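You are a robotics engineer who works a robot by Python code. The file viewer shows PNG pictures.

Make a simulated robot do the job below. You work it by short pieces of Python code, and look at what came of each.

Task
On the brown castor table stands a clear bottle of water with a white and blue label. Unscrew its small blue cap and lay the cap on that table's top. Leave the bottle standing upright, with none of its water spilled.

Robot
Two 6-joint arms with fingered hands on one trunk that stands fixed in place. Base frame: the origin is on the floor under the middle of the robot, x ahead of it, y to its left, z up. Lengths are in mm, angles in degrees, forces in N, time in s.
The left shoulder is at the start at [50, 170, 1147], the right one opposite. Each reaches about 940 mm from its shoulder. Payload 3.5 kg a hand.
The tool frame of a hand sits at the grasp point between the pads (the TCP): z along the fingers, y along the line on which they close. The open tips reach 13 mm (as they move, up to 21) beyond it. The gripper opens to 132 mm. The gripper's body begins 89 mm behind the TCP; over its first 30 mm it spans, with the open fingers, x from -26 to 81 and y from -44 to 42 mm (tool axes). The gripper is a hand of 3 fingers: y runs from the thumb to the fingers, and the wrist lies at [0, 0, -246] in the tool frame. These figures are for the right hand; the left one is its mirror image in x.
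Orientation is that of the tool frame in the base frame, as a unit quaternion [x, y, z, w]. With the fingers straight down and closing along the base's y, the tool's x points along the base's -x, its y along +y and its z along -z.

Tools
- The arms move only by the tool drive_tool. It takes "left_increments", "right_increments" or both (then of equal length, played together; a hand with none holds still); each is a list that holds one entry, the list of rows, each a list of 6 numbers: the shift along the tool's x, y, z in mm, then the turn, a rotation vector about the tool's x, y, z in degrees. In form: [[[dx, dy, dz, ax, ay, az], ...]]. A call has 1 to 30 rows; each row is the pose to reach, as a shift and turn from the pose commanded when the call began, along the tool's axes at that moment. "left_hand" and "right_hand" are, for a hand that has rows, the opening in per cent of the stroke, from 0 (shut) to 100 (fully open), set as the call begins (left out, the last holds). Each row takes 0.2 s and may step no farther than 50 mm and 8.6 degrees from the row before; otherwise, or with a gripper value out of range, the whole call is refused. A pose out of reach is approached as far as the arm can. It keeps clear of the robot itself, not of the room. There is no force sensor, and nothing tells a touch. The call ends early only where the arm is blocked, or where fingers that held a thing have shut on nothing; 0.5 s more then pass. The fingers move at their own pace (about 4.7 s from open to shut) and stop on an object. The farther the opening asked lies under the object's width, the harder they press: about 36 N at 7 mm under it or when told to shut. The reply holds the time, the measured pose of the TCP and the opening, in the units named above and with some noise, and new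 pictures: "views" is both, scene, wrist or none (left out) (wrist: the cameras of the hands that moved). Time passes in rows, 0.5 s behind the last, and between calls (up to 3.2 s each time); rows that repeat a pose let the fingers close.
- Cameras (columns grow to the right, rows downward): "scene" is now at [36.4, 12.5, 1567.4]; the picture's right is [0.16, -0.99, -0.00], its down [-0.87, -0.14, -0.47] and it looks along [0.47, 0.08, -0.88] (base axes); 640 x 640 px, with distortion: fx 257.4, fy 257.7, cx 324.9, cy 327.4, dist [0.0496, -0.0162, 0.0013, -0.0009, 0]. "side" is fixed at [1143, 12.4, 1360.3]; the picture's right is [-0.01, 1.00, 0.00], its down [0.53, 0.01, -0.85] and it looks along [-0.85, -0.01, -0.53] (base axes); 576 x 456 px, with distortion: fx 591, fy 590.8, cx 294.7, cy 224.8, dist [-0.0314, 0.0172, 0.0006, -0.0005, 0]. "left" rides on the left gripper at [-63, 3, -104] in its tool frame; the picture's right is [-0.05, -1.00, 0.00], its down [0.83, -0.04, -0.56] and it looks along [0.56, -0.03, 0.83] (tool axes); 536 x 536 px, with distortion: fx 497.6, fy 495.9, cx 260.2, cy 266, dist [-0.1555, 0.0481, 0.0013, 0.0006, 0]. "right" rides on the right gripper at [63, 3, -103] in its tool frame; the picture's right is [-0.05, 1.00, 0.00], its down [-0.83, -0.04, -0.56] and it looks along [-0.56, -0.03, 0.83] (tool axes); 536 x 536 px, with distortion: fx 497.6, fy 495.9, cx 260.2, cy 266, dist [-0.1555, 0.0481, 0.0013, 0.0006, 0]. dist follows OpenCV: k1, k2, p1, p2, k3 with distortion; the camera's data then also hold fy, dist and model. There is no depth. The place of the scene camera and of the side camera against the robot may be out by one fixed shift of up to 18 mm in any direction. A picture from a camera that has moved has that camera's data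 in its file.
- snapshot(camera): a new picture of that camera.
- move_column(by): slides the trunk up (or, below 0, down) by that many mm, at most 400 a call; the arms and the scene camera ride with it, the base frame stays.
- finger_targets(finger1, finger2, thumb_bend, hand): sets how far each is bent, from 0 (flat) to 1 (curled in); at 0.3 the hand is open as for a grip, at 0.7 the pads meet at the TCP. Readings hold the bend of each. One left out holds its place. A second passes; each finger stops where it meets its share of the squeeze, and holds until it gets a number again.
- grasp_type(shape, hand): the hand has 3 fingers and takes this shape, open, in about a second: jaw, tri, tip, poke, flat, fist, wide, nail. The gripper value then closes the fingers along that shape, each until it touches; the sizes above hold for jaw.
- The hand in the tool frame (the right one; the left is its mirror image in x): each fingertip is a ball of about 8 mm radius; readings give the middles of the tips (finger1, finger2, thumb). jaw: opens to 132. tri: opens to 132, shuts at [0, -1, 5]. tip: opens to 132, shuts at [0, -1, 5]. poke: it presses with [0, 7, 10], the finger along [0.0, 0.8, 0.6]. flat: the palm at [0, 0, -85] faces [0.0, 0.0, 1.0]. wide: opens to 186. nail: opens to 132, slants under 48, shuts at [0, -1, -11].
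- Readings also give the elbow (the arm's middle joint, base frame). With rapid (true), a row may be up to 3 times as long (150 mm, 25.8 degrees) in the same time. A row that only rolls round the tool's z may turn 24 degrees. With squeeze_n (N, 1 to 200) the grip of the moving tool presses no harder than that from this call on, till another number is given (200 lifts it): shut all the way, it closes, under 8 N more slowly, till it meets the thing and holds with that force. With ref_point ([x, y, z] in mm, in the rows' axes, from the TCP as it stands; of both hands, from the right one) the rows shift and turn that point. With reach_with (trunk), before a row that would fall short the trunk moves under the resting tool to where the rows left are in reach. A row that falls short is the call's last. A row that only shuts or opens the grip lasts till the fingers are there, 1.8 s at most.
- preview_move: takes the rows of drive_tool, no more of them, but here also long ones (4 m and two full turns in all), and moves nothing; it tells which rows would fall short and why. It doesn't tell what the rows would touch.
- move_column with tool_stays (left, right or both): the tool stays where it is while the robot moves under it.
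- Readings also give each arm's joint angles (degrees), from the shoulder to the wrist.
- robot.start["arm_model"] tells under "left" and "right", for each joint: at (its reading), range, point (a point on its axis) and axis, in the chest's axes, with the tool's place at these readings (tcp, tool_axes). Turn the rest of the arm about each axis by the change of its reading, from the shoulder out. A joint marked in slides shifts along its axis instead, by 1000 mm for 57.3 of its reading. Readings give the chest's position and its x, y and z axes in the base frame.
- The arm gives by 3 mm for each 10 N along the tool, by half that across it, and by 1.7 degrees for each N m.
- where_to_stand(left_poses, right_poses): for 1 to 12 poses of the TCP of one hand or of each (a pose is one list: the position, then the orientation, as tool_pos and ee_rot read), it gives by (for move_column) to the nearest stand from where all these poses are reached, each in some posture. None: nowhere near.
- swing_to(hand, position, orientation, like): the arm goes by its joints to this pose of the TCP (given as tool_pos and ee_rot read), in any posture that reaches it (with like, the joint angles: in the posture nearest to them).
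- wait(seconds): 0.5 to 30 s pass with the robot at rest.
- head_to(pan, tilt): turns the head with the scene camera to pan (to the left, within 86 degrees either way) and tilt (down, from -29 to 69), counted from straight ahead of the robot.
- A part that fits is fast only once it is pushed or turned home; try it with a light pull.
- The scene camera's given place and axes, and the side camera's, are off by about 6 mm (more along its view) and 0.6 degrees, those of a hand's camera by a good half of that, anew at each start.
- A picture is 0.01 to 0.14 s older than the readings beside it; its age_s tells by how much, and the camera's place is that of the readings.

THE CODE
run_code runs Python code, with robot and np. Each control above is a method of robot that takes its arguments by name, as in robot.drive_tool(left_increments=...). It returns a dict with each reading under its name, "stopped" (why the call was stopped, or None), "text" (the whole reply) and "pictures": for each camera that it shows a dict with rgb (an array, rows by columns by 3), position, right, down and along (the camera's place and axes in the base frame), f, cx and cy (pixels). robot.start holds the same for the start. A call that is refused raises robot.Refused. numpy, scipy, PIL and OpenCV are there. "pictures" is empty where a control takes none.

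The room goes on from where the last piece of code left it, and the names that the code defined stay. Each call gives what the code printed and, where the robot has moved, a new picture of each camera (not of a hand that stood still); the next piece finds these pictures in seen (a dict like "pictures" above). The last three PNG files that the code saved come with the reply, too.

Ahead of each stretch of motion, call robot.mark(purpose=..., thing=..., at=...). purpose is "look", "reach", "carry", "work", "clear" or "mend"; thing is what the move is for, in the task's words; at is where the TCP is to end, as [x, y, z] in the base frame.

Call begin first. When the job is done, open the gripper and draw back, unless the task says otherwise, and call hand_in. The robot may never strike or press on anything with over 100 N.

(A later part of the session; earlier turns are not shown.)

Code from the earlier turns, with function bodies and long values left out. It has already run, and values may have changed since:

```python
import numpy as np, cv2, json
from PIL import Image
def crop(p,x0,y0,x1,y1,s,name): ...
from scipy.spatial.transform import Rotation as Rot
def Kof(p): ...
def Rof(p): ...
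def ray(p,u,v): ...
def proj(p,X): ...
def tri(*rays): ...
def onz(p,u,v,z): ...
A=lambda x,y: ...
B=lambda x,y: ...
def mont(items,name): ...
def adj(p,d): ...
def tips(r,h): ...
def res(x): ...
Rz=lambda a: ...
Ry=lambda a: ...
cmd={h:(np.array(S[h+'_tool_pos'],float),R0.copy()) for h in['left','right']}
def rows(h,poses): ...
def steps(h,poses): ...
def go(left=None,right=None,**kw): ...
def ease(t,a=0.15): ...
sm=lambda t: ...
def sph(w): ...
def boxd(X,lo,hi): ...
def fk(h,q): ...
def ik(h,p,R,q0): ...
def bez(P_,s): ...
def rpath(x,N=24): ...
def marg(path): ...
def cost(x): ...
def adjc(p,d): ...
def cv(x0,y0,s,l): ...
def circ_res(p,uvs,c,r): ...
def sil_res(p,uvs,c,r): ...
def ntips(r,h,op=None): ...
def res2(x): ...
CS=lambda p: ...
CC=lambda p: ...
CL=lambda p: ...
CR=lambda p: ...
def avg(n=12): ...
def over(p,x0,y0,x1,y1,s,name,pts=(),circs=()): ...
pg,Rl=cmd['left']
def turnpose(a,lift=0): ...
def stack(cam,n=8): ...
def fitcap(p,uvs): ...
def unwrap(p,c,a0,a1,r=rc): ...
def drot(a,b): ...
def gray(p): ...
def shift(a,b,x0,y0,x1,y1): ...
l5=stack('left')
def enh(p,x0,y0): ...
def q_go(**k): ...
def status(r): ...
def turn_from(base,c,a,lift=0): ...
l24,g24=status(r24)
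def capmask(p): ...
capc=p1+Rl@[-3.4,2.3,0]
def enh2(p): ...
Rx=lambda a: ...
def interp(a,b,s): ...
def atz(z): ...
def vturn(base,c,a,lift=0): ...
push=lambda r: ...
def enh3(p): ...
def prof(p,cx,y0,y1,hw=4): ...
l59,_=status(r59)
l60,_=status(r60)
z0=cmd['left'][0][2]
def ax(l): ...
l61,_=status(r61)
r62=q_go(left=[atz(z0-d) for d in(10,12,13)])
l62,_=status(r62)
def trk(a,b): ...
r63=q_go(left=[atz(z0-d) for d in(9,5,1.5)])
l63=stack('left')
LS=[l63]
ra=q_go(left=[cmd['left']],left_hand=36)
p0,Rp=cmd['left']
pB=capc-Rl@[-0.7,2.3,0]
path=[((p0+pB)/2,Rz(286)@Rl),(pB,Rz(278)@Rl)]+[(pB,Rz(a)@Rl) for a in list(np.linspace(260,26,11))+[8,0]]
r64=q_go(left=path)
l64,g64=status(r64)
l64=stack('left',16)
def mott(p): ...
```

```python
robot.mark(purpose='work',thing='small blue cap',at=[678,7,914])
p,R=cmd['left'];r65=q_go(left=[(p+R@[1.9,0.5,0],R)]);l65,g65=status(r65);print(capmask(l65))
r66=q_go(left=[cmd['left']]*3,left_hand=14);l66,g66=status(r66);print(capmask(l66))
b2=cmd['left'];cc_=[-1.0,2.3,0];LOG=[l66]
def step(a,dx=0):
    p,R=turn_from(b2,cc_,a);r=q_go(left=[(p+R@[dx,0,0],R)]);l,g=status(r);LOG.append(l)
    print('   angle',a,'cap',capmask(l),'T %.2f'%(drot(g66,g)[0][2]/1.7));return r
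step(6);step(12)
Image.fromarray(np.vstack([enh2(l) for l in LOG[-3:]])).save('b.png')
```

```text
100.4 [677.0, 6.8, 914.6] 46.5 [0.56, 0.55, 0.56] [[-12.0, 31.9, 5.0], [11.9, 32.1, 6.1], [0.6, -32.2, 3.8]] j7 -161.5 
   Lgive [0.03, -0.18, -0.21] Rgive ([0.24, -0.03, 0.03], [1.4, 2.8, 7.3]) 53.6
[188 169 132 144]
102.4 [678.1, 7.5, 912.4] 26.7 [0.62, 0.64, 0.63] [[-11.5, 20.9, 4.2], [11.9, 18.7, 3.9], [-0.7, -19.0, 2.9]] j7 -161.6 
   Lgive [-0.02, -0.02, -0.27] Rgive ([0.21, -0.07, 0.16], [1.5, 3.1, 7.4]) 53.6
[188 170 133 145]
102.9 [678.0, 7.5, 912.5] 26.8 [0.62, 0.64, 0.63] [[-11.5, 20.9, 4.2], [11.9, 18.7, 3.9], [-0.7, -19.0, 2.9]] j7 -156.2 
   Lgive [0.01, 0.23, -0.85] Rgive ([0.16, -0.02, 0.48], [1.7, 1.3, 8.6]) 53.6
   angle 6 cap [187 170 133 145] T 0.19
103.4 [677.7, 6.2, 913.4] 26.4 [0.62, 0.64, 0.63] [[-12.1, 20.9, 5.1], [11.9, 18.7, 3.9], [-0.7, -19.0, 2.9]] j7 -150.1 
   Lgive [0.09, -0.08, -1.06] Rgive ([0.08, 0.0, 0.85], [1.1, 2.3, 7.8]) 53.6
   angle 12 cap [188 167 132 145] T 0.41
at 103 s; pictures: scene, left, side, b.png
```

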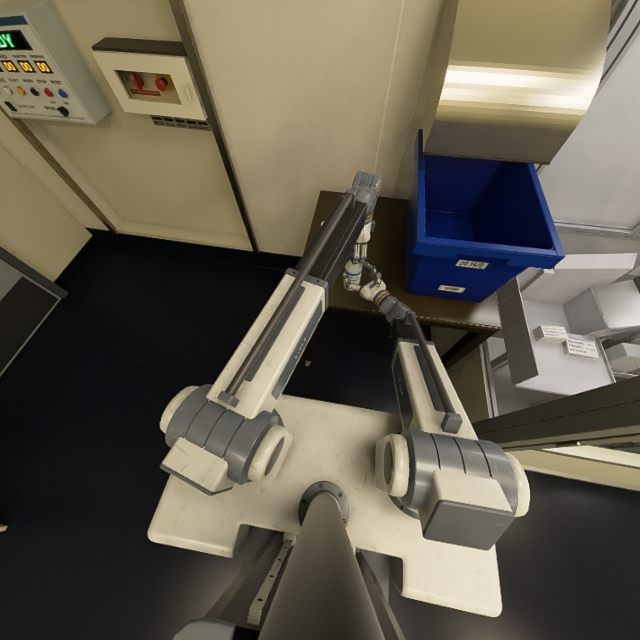

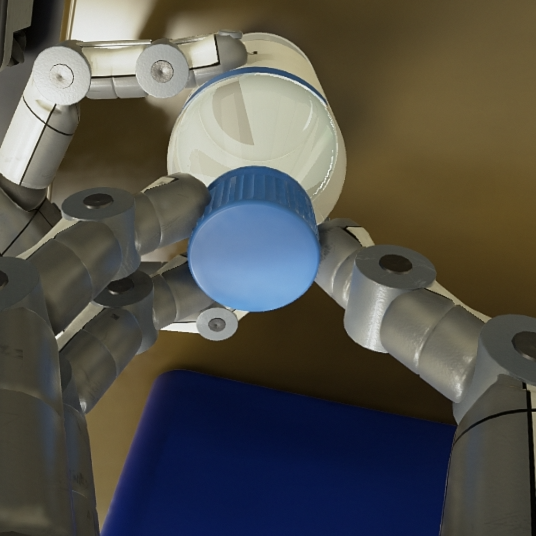

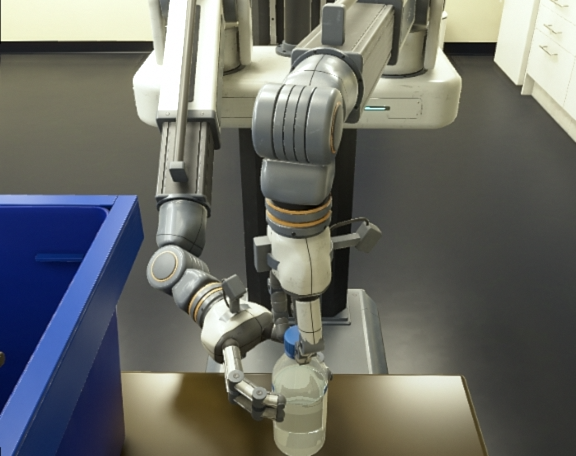

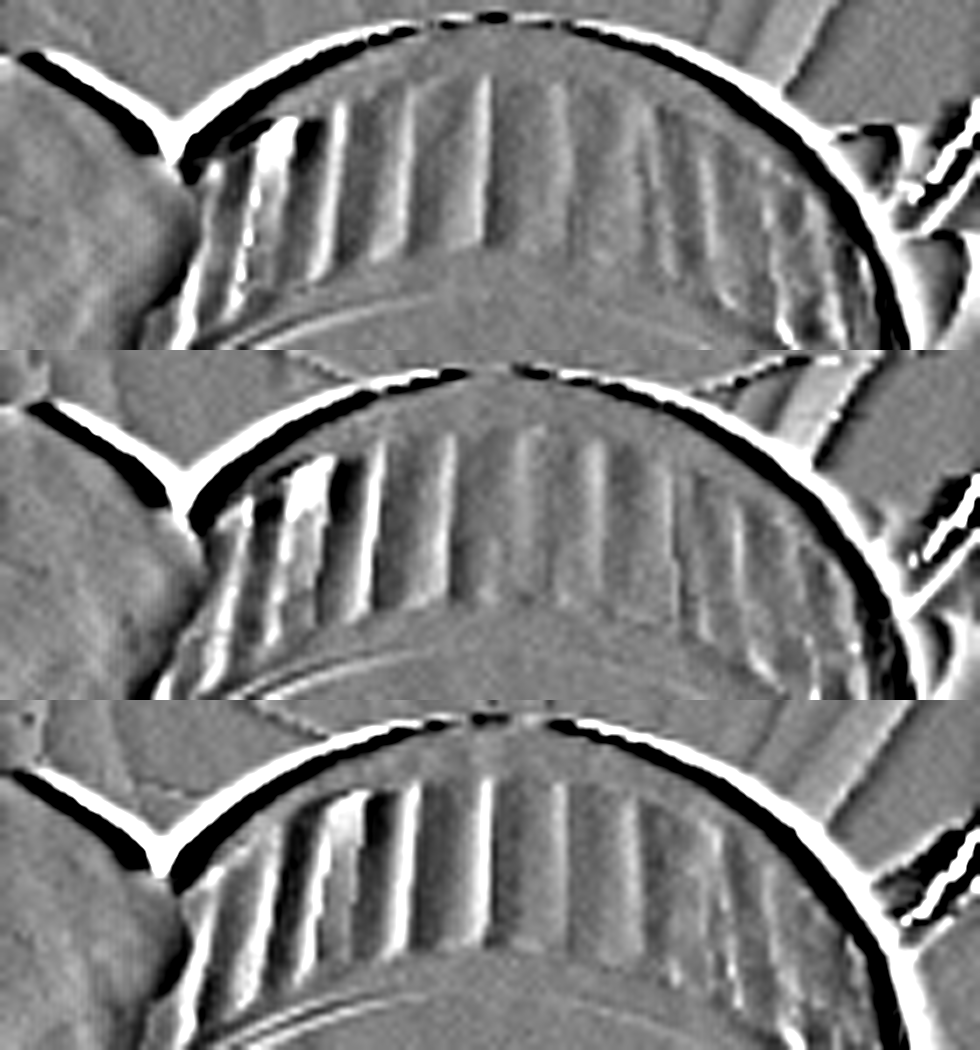

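```python
step(17,-1.5)
Image.fromarray(np.vstack([enh2(l) for l in LOG[-3:]])).save('b.png')
```

```text
103.9 [678.4, 9.4, 912.6] 25.9 [0.63, 0.63, 0.63] [[-12.1, 20.9, 5.1], [12.2, 18.7, 4.3], [-0.7, -19.0, 2.9]] j7 -145.6 
   Lgive [0.13, 0.18, -1.17] Rgive ([0.08, 0.01, 0.85], [1.4, 2.5, 7.8]) 53.6
   angle 17 cap [188 172 132 144] T 0.41
at 104 s; pictures: scene, left, side, b.png
```

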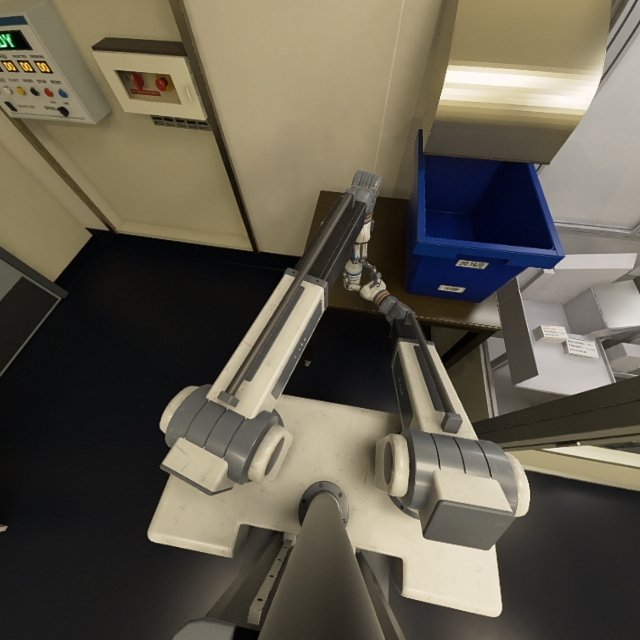

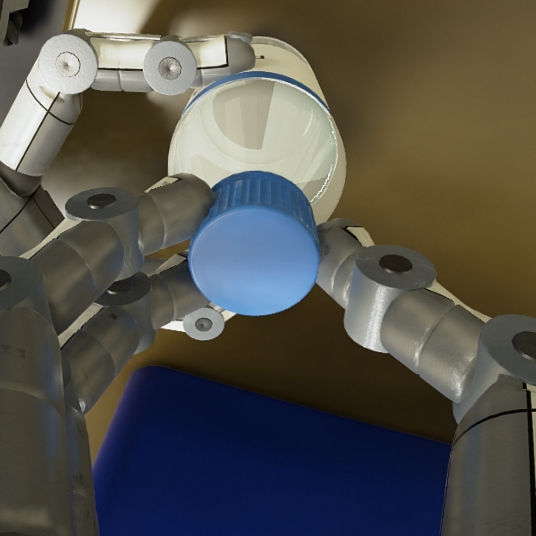

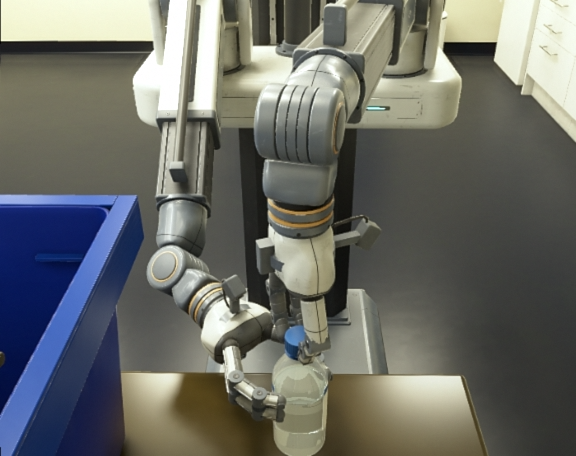

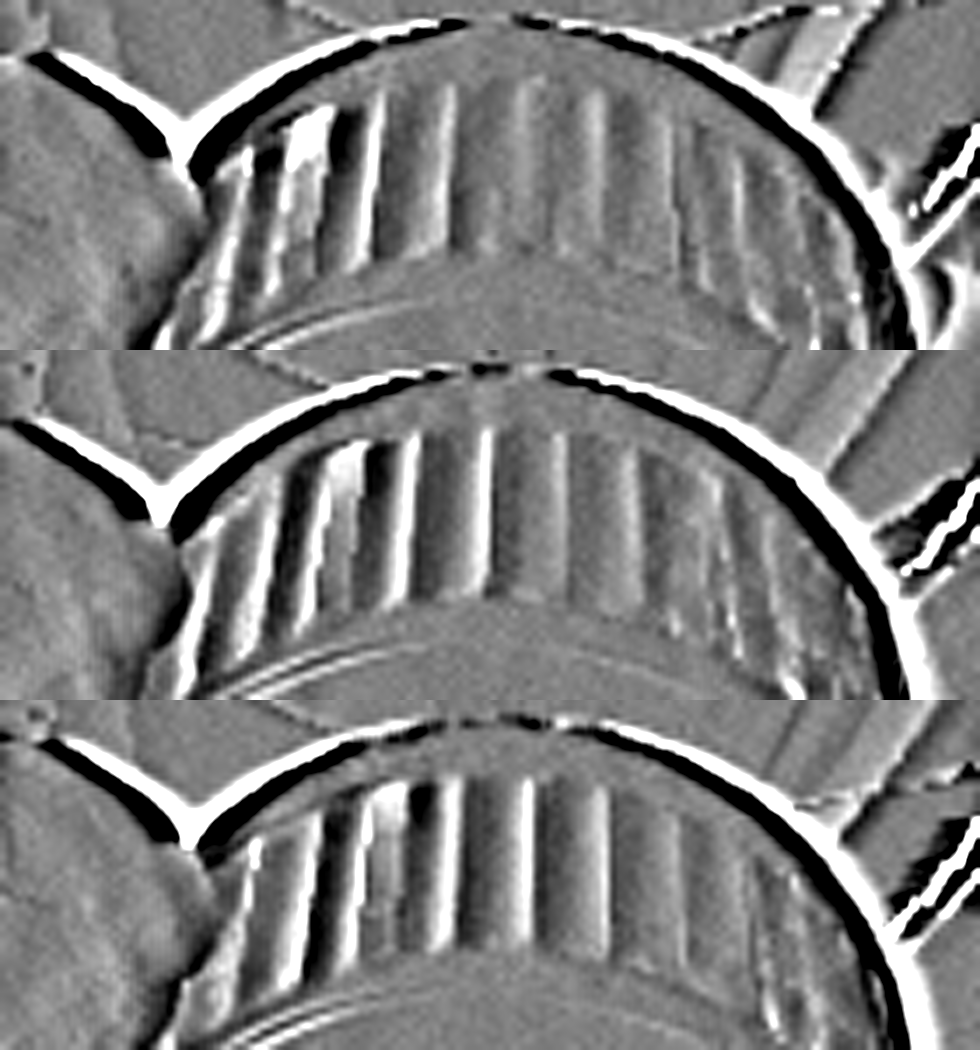

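```python
p,R=cmd['left'];r=q_go(left=[(p,Rz(23.8)@R)]);l,g=status(r);LOG.append(l)
print('cap',capmask(l),'T %.2f'%(drot(g66,g)[0][2]/1.7),shift(g66,g,180,310,345,440))
Image.fromarray(np.vstack([enh2(l) for l in LOG[-2:]])).save('b.png')
```

```text
104.5 [676.0, 9.7, 913.6] 25.5 [0.66, 0.61, 0.63] [[-12.8, 15.9, 3.7], [12.3, 22.7, 4.9], [0.2, -17.9, 3.4]] j7 -121.1 
   Lgive [0.12, 0.28, -0.48] Rgive ([0.61, 0.23, 0.66], [4.0, 0.8, 8.5]) 54.1
cap [189 188 128 140] T 0.29 [-4.46, -1.57]
at 104 s; pictures: scene, right, left, side, b.png
```

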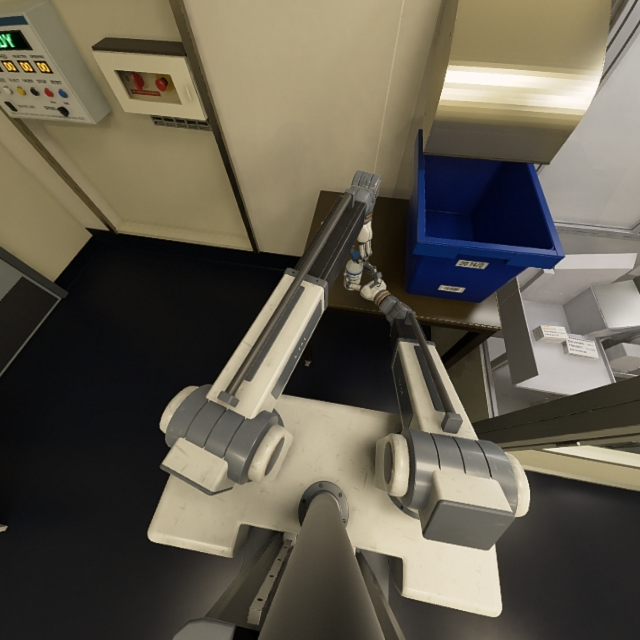

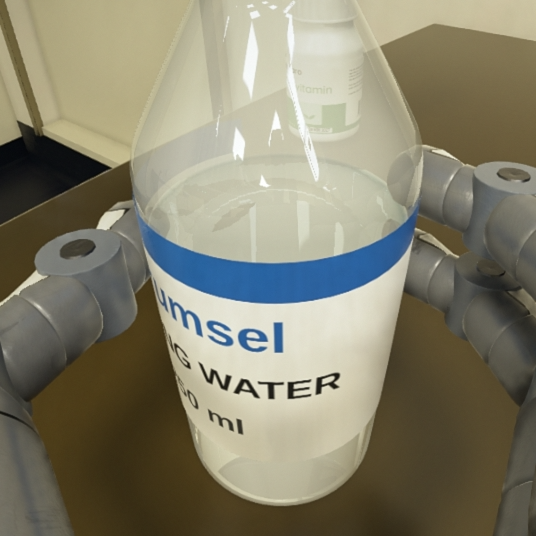

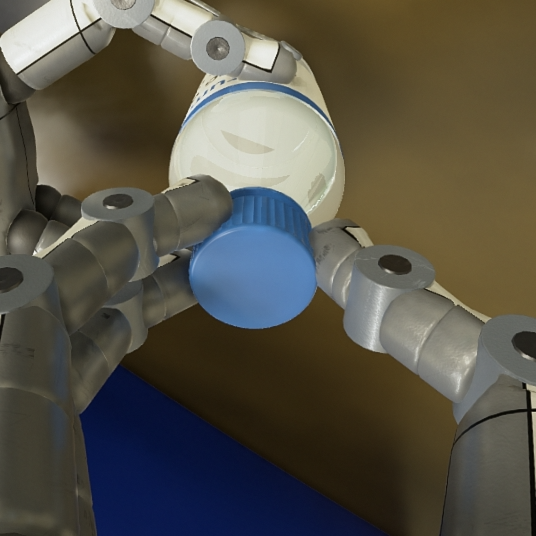

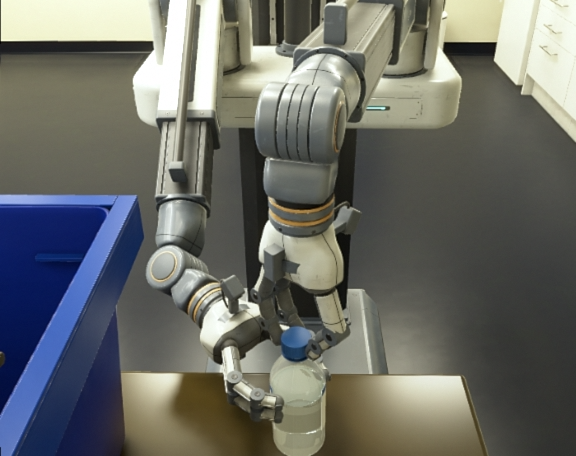

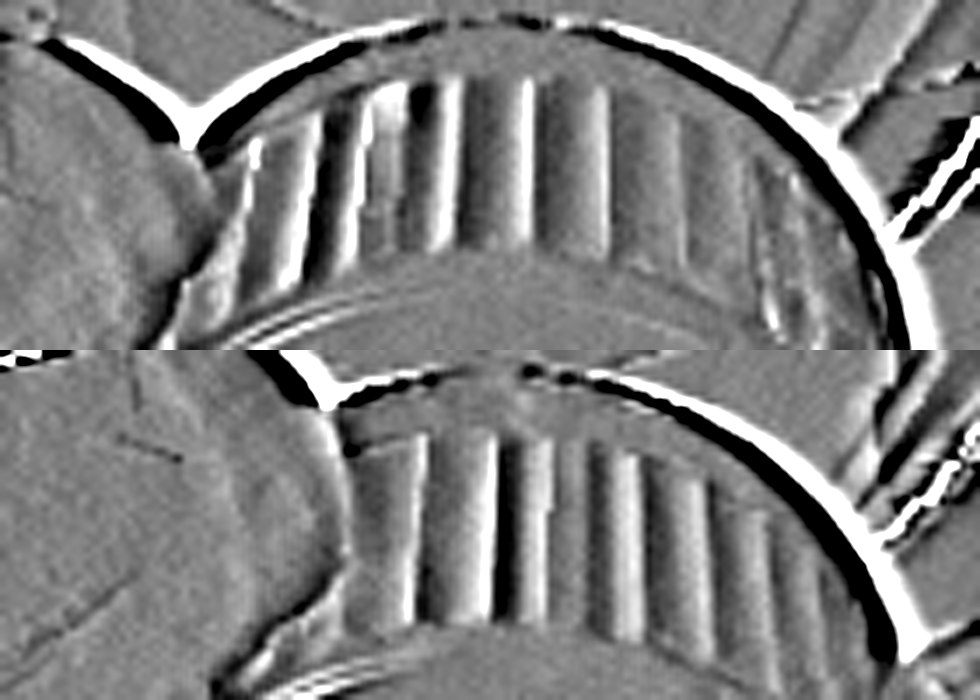

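```python
robot.mark(purpose='mend',thing='small blue cap',at=[678,9,914])
ra=q_go(left=[cmd['left']],left_hand=33);l,g0=status(ra);m=capmask(l);print(m)
def recentre(m,row=167,col=255):
    p,R=cmd['left'];return p+R@[(m[1]-row)*0.28,(col-(m[0]+m[2]/2))*0.245,0],R
r=q_go(left=[recentre(m)],squeeze_n=14);l,g0=status(r);print(capmask(l))
r=q_go(left=[cmd['left']],left_hand=0,squeeze_n=14);l66,_=status(r);g66=g0;print(capmask(l66))
b2=cmd['left'];cc_=[-1.7,2.3,0];LOG=[l66]
step(7);step(14);step(19)
Image.fromarray(np.vstack([enh2(l) for l in LOG[-3:]])).save('b.png')
```

```text
106.5 [678.3, 9.5, 914.0] 43.3 [0.57, 0.57, 0.57] [[-11.7, 29.3, 5.5], [12.2, 29.4, 5.1], [-0.3, -30.7, 4.0]] j7 -120.5 
   Lgive [0.12, 0.34, -0.01] Rgive ([0.25, -0.03, 0.06], [1.3, 2.4, 8.5]) 53.9
[195 172 130 142]
107.0 [678.8, 9.4, 914.2] 43.3 [0.57, 0.57, 0.57] [[-11.7, 29.3, 5.5], [12.2, 29.4, 5.1], [-0.3, -30.7, 4.0]] j7 -120.6 
   Lgive [0.19, 0.25, 0.05] Rgive ([0.25, -0.03, 0.06], [1.4, 2.4, 8.5]) 53.9
[190 167 131 144]
108.4 [678.7, 9.4, 914.0] 25.3 [0.62, 0.63, 0.63] [[-11.8, 22.1, 4.6], [11.0, 19.8, 5.3], [-0.9, -20.3, 4.0]] j7 -120.6 
   Lgive [0.18, 0.26, 0.08] Rgive ([0.24, -0.02, 0.05], [1.4, 2.4, 8.5]) 53.9
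[190 168 132 144]
109.1 [678.7, 9.4, 914.2] 25.3 [0.62, 0.63, 0.63] [[-12.7, 20.7, 5.8], [11.0, 19.8, 5.3], [-0.9, -20.3, 4.0]] j7 -113.8 
   Lgive [0.22, -0.07, -0.27] Rgive ([0.25, -0.03, 0.22], [1.6, 2.1, 8.5]) 53.9
   angle 7 cap [190 168 131 143] T 0.09
109.9 [680.2, 9.9, 913.7] 24.6 [0.62, 0.63, 0.63] [[-12.7, 20.7, 5.8], [11.0, 19.8, 5.3], [-0.9, -20.3, 4.0]] j7 -107.2 
   Lgive [0.21, 0.24, -0.52] Rgive ([0.19, -0.03, 0.56], [3.1, 2.4, 7.9]) 53.9
   angle 14 cap [190 168 132 144] T 0.29
110.7 [680.0, 10.3, 913.8] 24.7 [0.62, 0.63, 0.63] [[-12.7, 20.7, 5.8], [11.0, 19.8, 5.3], [-0.9, -20.3, 4.0]] j7 -102.7 
   Lgive [-0.15, -0.14, -0.84] Rgive ([0.17, 0.09, 0.67], [2.0, 1.0, 8.4]) 53.6
   angle 19 cap [190 169 131 144] T 0.36
at 111 s; pictures: scene, right, left, side, b.png
```

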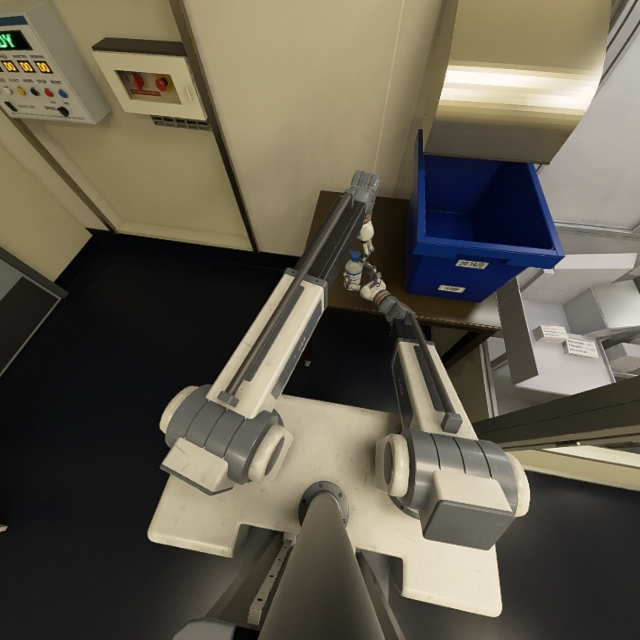

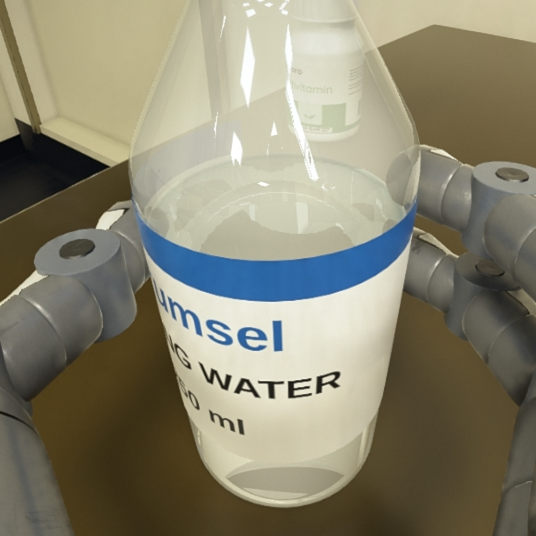

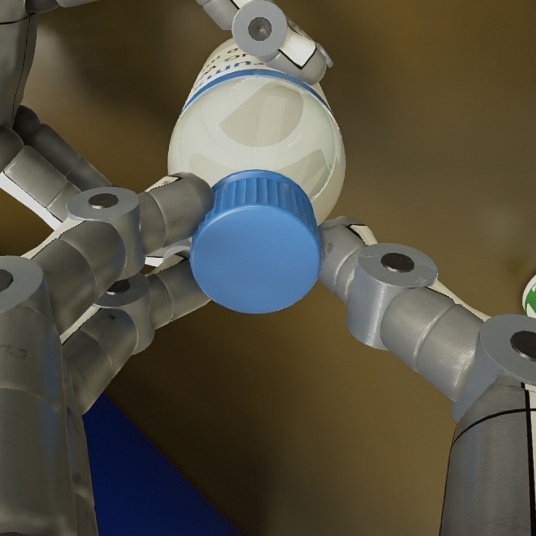

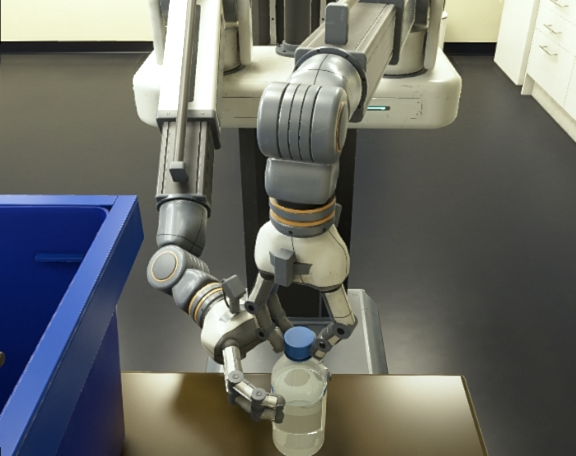

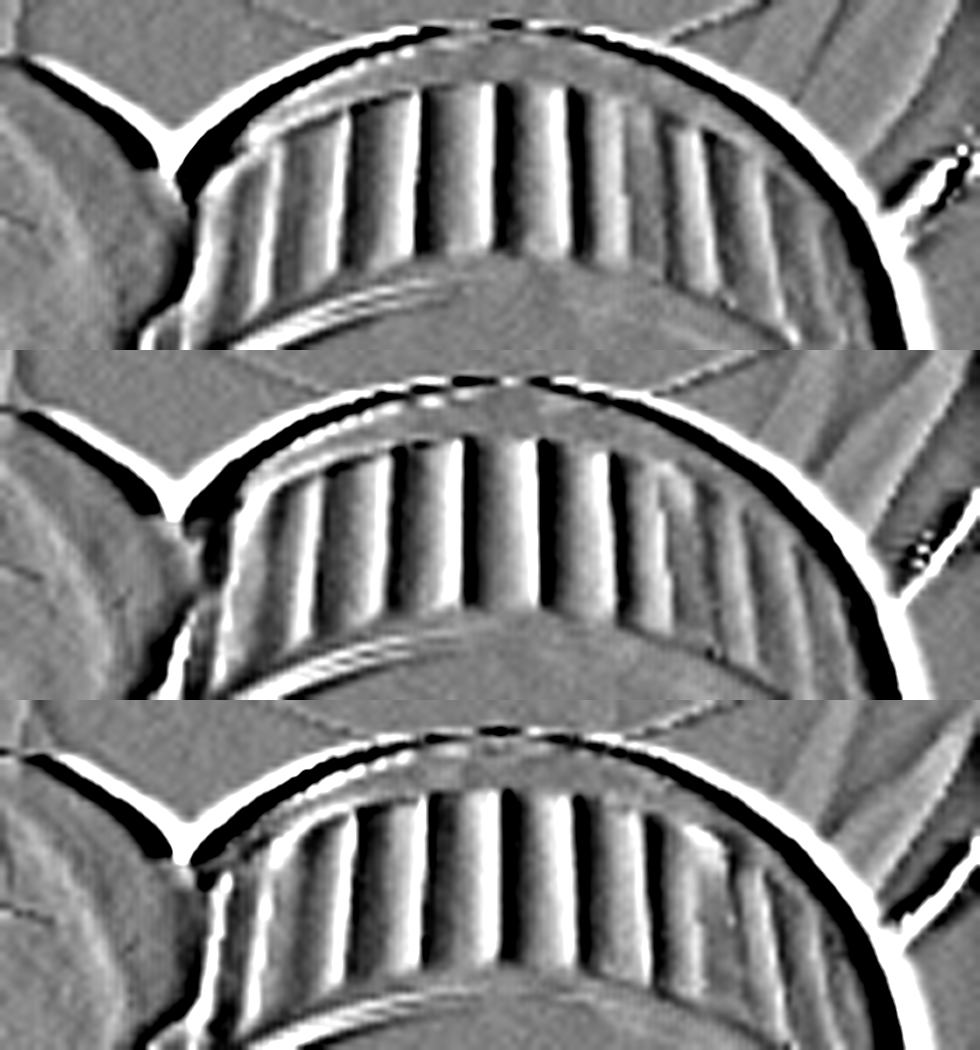

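```python
def step(a,dx=0,**k):
    p,R=turn_from(b2,cc_,a);r=q_go(left=[(p+R@[dx,0,0],R)],**k);l,g=status(r);LOG.append(l)
    print('   angle',a,'cap',capmask(l),'T %.2f'%(drot(g66,g)[0][2]/1.7));return r
step(24,squeeze_n=21);step(29)
Image.fromarray(np.vstack([enh2(l) for l in LOG[-3:]])).save('b.png')
```

```text
111.4 [678.0, 10.6, 913.7] 24.3 [0.63, 0.63, 0.63] [[-12.7, 19.1, 6.0], [12.6, 21.4, 4.6], [-0.9, -20.3, 4.0]] j7 -97.6 
   Lgive [0.03, 0.09, -0.78] Rgive ([0.18, 0.11, 0.52], [3.9, 2.4, 8.6]) 53.6
   angle 24 cap [190 176 130 143] T 0.27
112.1 [677.6, 10.3, 913.0] 24.3 [0.64, 0.62, 0.63] [[-11.6, 17.7, 5.1], [12.6, 21.4, 4.6], [-0.9, -20.3, 4.0]] j7 -92.7 
   Lgive [0.01, -0.02, -0.85] Rgive ([0.25, 0.17, 0.52], [4.2, 2.2, 8.7]) 53.6
   angle 29 cap [191 179 130 143] T 0.26
at 112 s; pictures: scene, left, side, b.png
```

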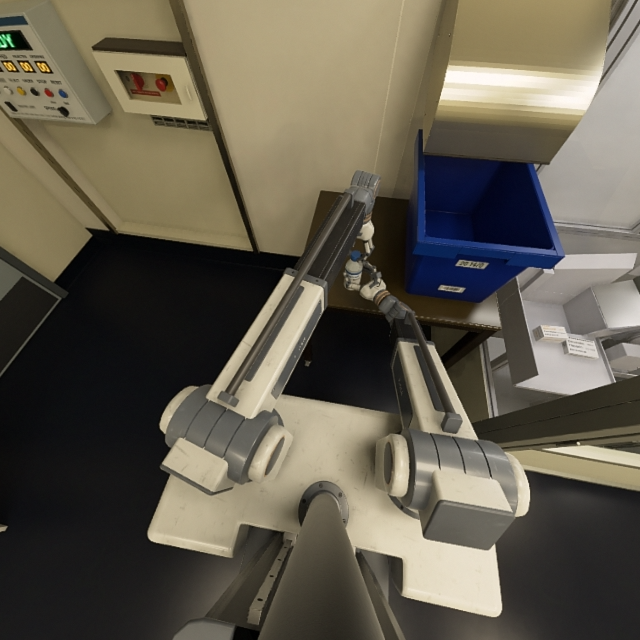

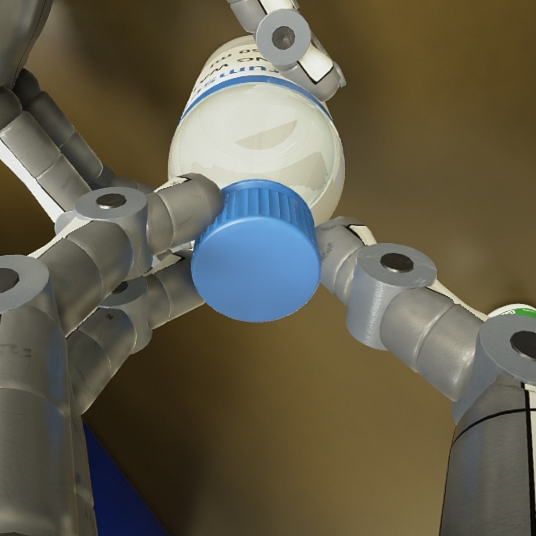

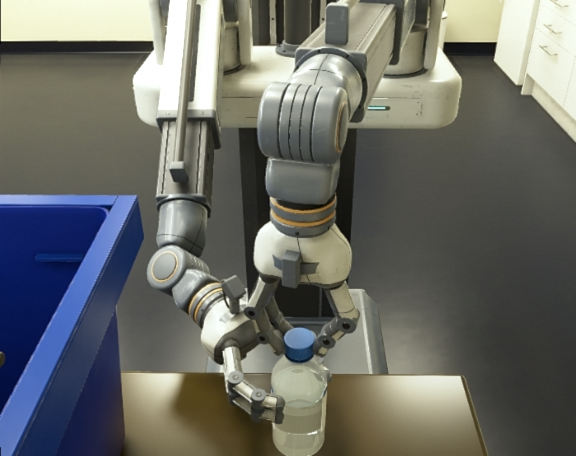

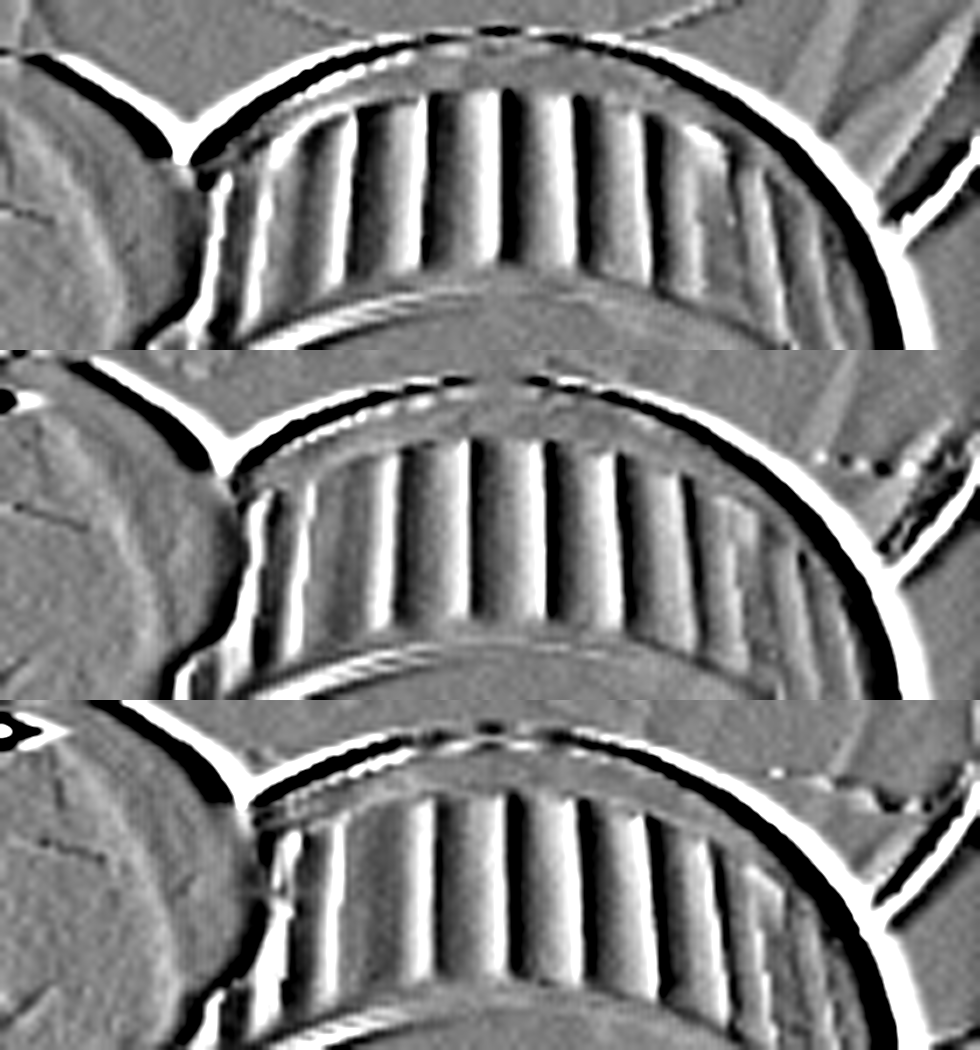

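```python
def cappos(p):
    im=np.asarray(p['rgb']).astype(np.float32);x,y,w,h=capmask(p);b=cv2.GaussianBlur(im[...,2]-im[...,0],(0,0),0.8);cx=int(x+w/2)
    v=b[y-6:y+8,cx-6:cx+7].mean(1);th=(v[:3].mean()+v[-3:].mean())/2;i=np.argmax(v>th)
    return x+w/2,y-6+i-1+(th-v[i-1])/(v[i]-v[i-1])+.5
def ribphase(p):
    cx,y=cappos(p);g=np.asarray(p['rgb']).astype(np.float32)[...,:2].mean(2);a=np.arange(-14,29,.25);t=np.radians(a)
    u=(cx-.5+1.5+63*np.sin(t)).astype(np.float32);s=np.mean([cv2.remap(g,u[None],(y+d+50*(1-np.cos(t))).astype(np.float32)[None],cv2.INTER_CUBIC)[0] for d in range(13,26)],0)
    s=-np.gradient(s);return -np.degrees(np.angle(((s-s.mean())*np.hanning(len(s))*np.exp(-2j*np.pi*a/9.8)).sum()))/360*9.8
print([(np.round(cappos(l),1).tolist(),round(ribphase(l),1)) for l in LOG])
ra=q_go(left=[cmd['left']],left_hand=33,squeeze_n=200);l,g0=status(ra);m=capmask(l);print(m)
r=q_go(left=[recentre(m,168)]);l,g0=status(r);print(capmask(l));lref=l;Rref=cmd['left'][1]
robot.mark(purpose='work',thing='small blue cap',at=[679,10,914])
r=q_go(left=[cmd['left']],left_hand=0);l66,_=status(r);g66=g0;print(cappos(l66),ribphase(l66))
b2=cmd['left'];cc_=[-1.5,2.3,0];LOG=[l66];dx=0;ang=0;ROW=168
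def fb(n,da=4):
    global dx,ang
    for k in range(n):
        row=cappos(LOG[-1])[1];dx+=float(np.clip((row-ROW)*0.25,-1.5,1.5));ang+=da
        p,R=turn_from(b2,cc_,ang);r=q_go(left=[(p+R@[dx,0,0],R)])
        l=stack('left',3);g=robot.snapshot(camera='right')['pictures']['right'];LOG.append(l)
        tl=-np.degrees((Rot.from_matrix(Rof(l).T@Rof(lref))*Rot.from_matrix(R@Rref.T).inv()).as_rotvec())[2]/1.7
        print('ang',ang,'dx %.1f'%dx,'cap %.1f %.1f'%cappos(l),'slip %.1f'%((ribphase(l)-ribphase(LOG[-2])+2.5)%9.8-2.5),'TL %.2f TR %.2f'%(tl,drot(g66,g)[0][2]/1.7),drot(g66,g)[0][:2],r['left_fingertips'])
        if abs(cappos(l)[1]-ROW)>10 or abs(dx)>6 or r['stopped']:break
fb(8)
Image.fromarray(np.vstack([enh2(l) for l in LOG[-3:]])).save('b.png')
```

```text
[([256.0, 168.2], np.float64(1.5)), ([255.5, 167.9], np.float64(-1.6)), ([256.0, 168.5], np.float64(4.8)), ([255.5, 169.7], np.float64(-0.6)), ([255.0, 176.4], np.float64(-4.0)), ([256.0, 179.3], np.float64(0.6))]
113.3 [680.5, 10.2, 912.5] 43.7 [0.56, 0.57, 0.57] [[-12.1, 31.2, 4.9], [11.2, 29.2, 4.3], [-0.5, -30.0, 4.4]] j7 -91.9 
   Lgive [0.01, 0.05, -0.08] Rgive ([0.17, 0.01, 0.11], [1.4, 2.6, 7.8]) 53.5
[185 165 132 145]
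113.8 [676.4, 9.1, 914.8] 43.5 [0.57, 0.57, 0.57] [[-11.5, 29.7, 5.1], [11.2, 29.2, 4.3], [-0.5, -30.0, 4.4]] j7 -91.8 
   Lgive [-0.08, 0.09, -0.09] Rgive ([0.17, -0.0, 0.09], [1.3, 2.6, 7.8]) 53.5
[193 167 130 144]
115.7 [678.7, 9.6, 912.5] 26.3 [0.63, 0.64, 0.62] [[-12.0, 20.3, 5.4], [11.9, 19.2, 5.6], [0.2, -19.0, 3.0]] j7 -91.8 
   Lgive [-0.13, 0.13, -0.09] Rgive ([0.18, 0.01, 0.05], [1.3, 2.6, 7.8]) 53.5
(np.float64(257.0), np.float64(168.27957236766815)) 4.1269098925932335
ang 4 dx 0.1 cap 257.0 167.7 slip 2.8 TL 0.37 TR 0.06 [0.0, -0.0] [[-12.0, 20.3, 5.4], [11.9, 19.2, 5.6], [0.2, -19.0, 3.0]]
ang 8 dx 0.0 cap 257.0 167.9 slip 3.5 TL 0.33 TR 0.20 [-0.04, -0.04] [[-12.2, 19.9, 4.5], [11.9, 19.2, 5.6], [0.2, -19.0, 3.0]]
ang 12 dx -0.0 cap 257.0 168.0 slip 2.5 TL 0.69 TR 0.38 [-0.07, -0.03] [[-12.2, 19.9, 4.5], [11.9, 18.4, 5.2], [0.2, -19.0, 3.0]]
ang 16 dx -0.0 cap 256.5 168.2 slip 2.9 TL 0.89 TR 0.66 [-0.04, -0.02] [[-12.2, 19.9, 4.5], [11.9, 18.7, 5.3], [0.2, -19.0, 3.0]]
ang 20 dx 0.0 cap 256.5 168.8 slip 0.3 TL 0.86 TR 0.75 [-0.03, -0.02] [[-12.2, 19.9, 4.5], [11.9, 18.7, 5.3], [0.2, -19.0, 3.0]]
ang 24 dx 0.2 cap 256.5 167.9 slip -1.5 TL 0.62 TR 0.71 [-0.01, -0.01] [[-12.2, 19.9, 4.5], [12.3, 17.4, 4.6], [0.2, -19.0, 3.0]]
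ang 28 dx 0.2 cap 256.5 167.7 slip -2.0 TL 0.53 TR 0.47 [0.07, 0.05] [[-12.2, 19.9, 4.5], [12.3, 17.4, 4.6], [0.2, -19.0, 3.0]]
ang 32 dx 0.1 cap 257.5 166.2 slip 5.2 TL 0.08 TR 0.02 [0.01, -0.04] [[-12.2, 19.9, 4.5], [12.2, 17.3, 3.5], [0.2, -19.0, 3.0]]
at 120 s; pictures: scene, left, side, b.png
```

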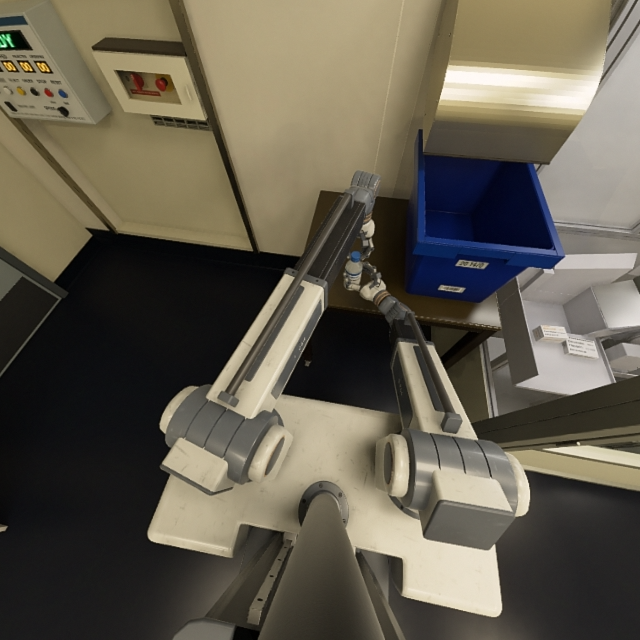

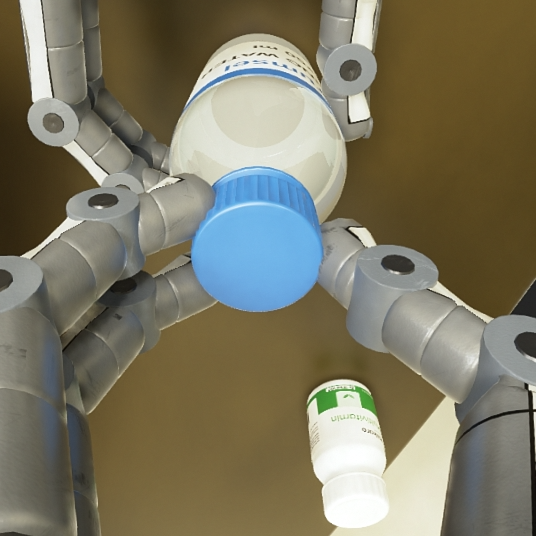

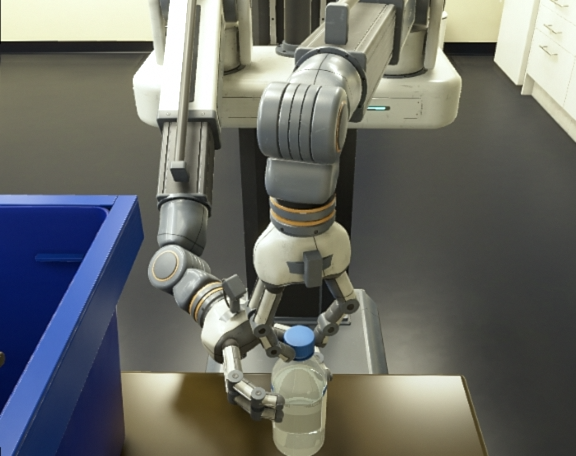

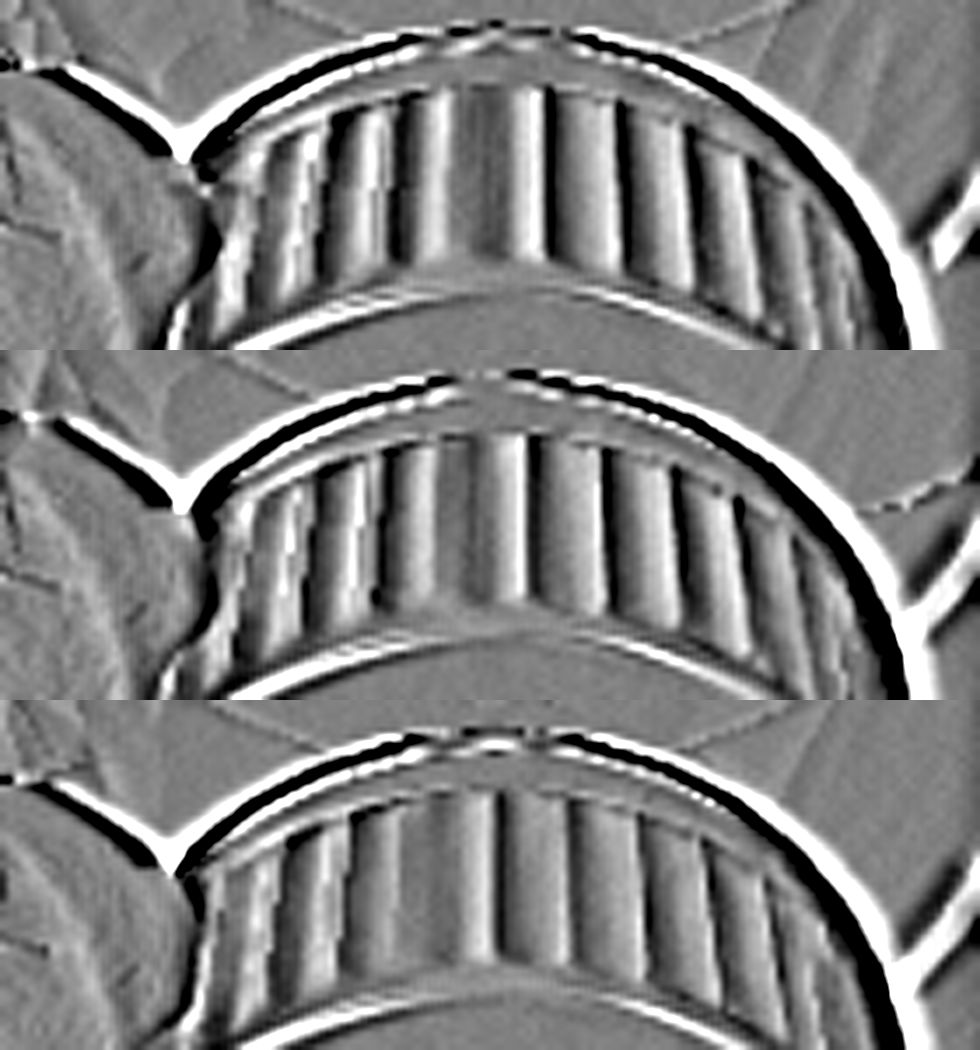

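```python
b3=cmd['left'];cc3=[-1.5,1.9,0];print(b3[0]+b3[1]@cc3,capc)
robot.mark(purpose='work',thing='small blue cap',at=[676,8,916])
N=29;path=[turn_from(b3,cc3,226*ease(i/N,.06)) for i in range(1,N+1)];print(steps('left',path))
r70=q_go(left=path,squeeze_n=20);l70,g70=status(r70);print(cappos(l70),capmask(l70),cmd['left'][0],shift(g66,g70,180,310,345,440))
crop(stack('side'),250,290,350,390,8,'a.png');crop(l70,150,130,370,340,4,'b.png')
```

```text
[676.6   8.7 912.1] [676.9   9.9 912.2]
(np.float64(0.35672337259304365), np.float64(8.290535583272227))
126.5 [675.4, 6.0, 916.4] 24.4 [0.63, 0.64, 0.62] [[-12.1, 20.0, 5.5], [11.7, 17.6, 5.4], [-0.1, -20.2, 2.9]] j7 166.4 
   Lgive [-0.29, 0.21, -0.23] Rgive ([0.21, 0.02, 0.0], [1.9, 1.8, 7.3]) 53.4
(np.float64(259.0), np.float64(163.83683189749718)) [193 166 132 136] [677.6   6.5 914. ] [-5.59, -0.22]
at 126 s; pictures: scene, left, side, a.png, b.png
```

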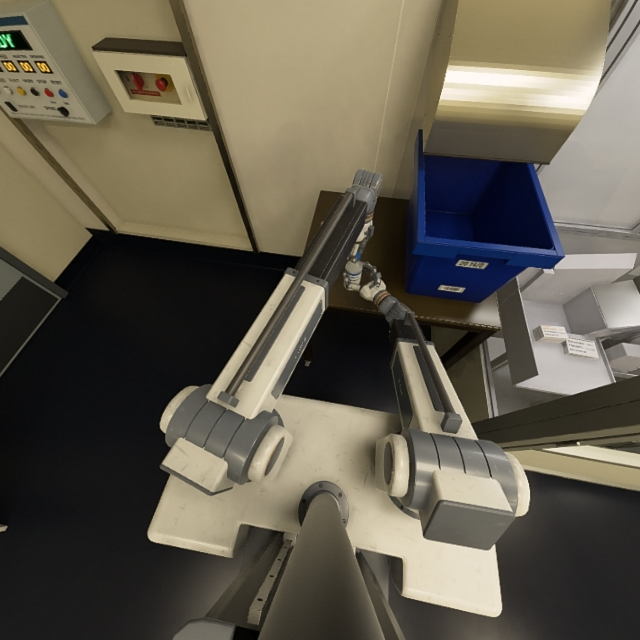

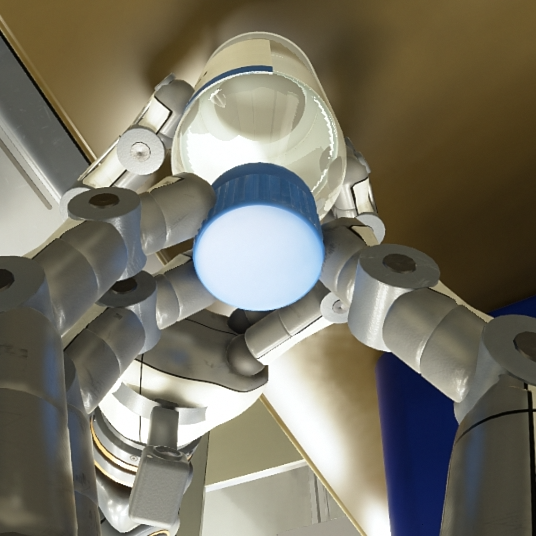

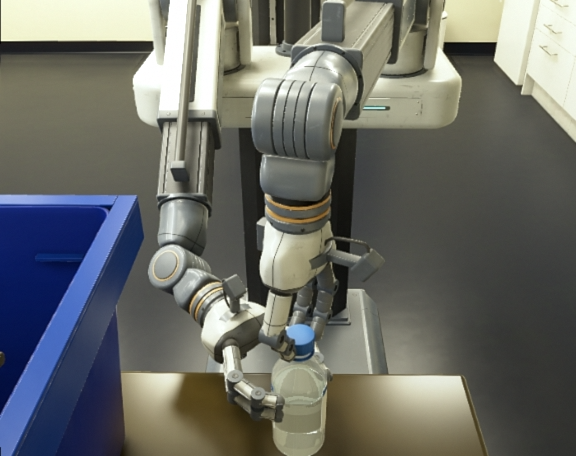

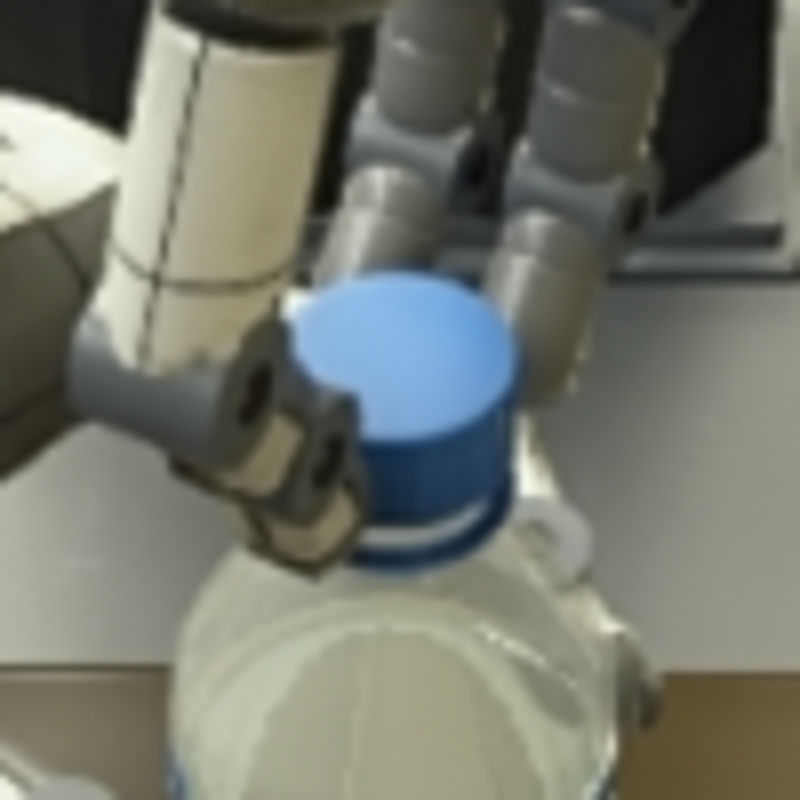

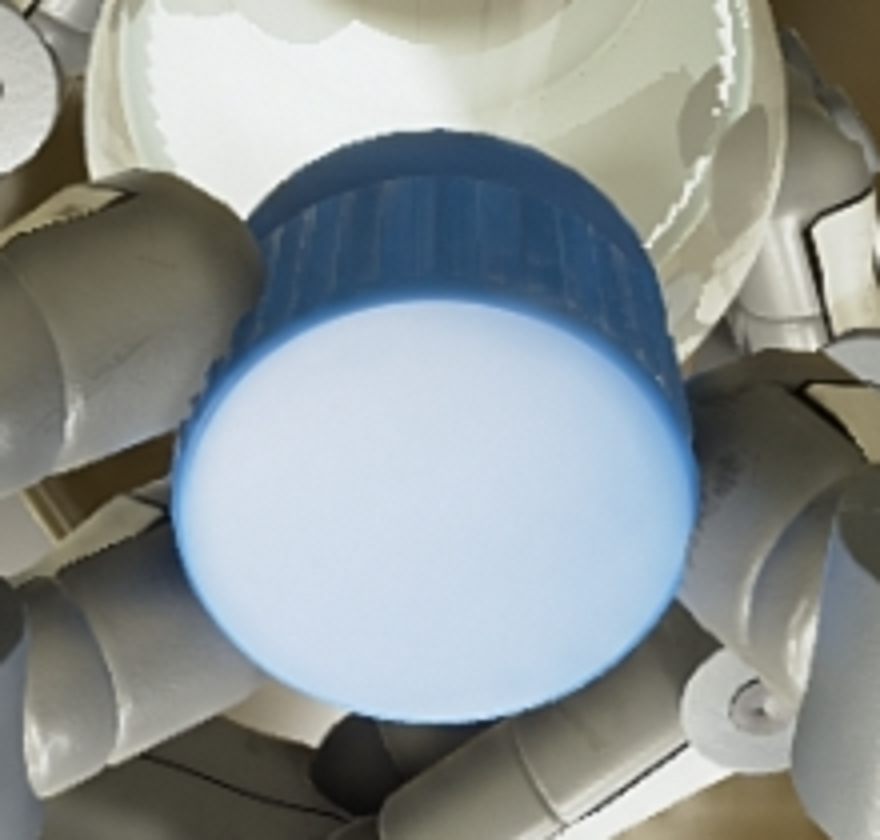

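```python
s70=stack('side');b4=cmd['left']
r71=q_go(left=[atz(b4[0][2]+2),atz(b4[0][2]+4)]);l71,g71=status(r71);s71=stack('side')
mont([(s70,270,310,60,60,9),(s71,270,310,60,60,9)],'a.png');print(shift(s70,s71,295,320,320,335),shift(s70,s71,296,358,312,364))
```

```text
127.0 [676.4, 6.0, 917.5] 24.5 [0.63, 0.64, 0.62] [[-12.1, 20.0, 5.5], [11.7, 17.6, 5.4], [-0.1, -20.2, 2.9]] j7 166.3 
   Lgive [-0.22, 0.17, -0.31] Rgive ([0.23, 0.03, 0.01], [2.1, 1.8, 7.3]) 53.4
[-0.05, 0.09] [0.46, 0.31]
at 127 s; pictures: scene, side, a.png
```

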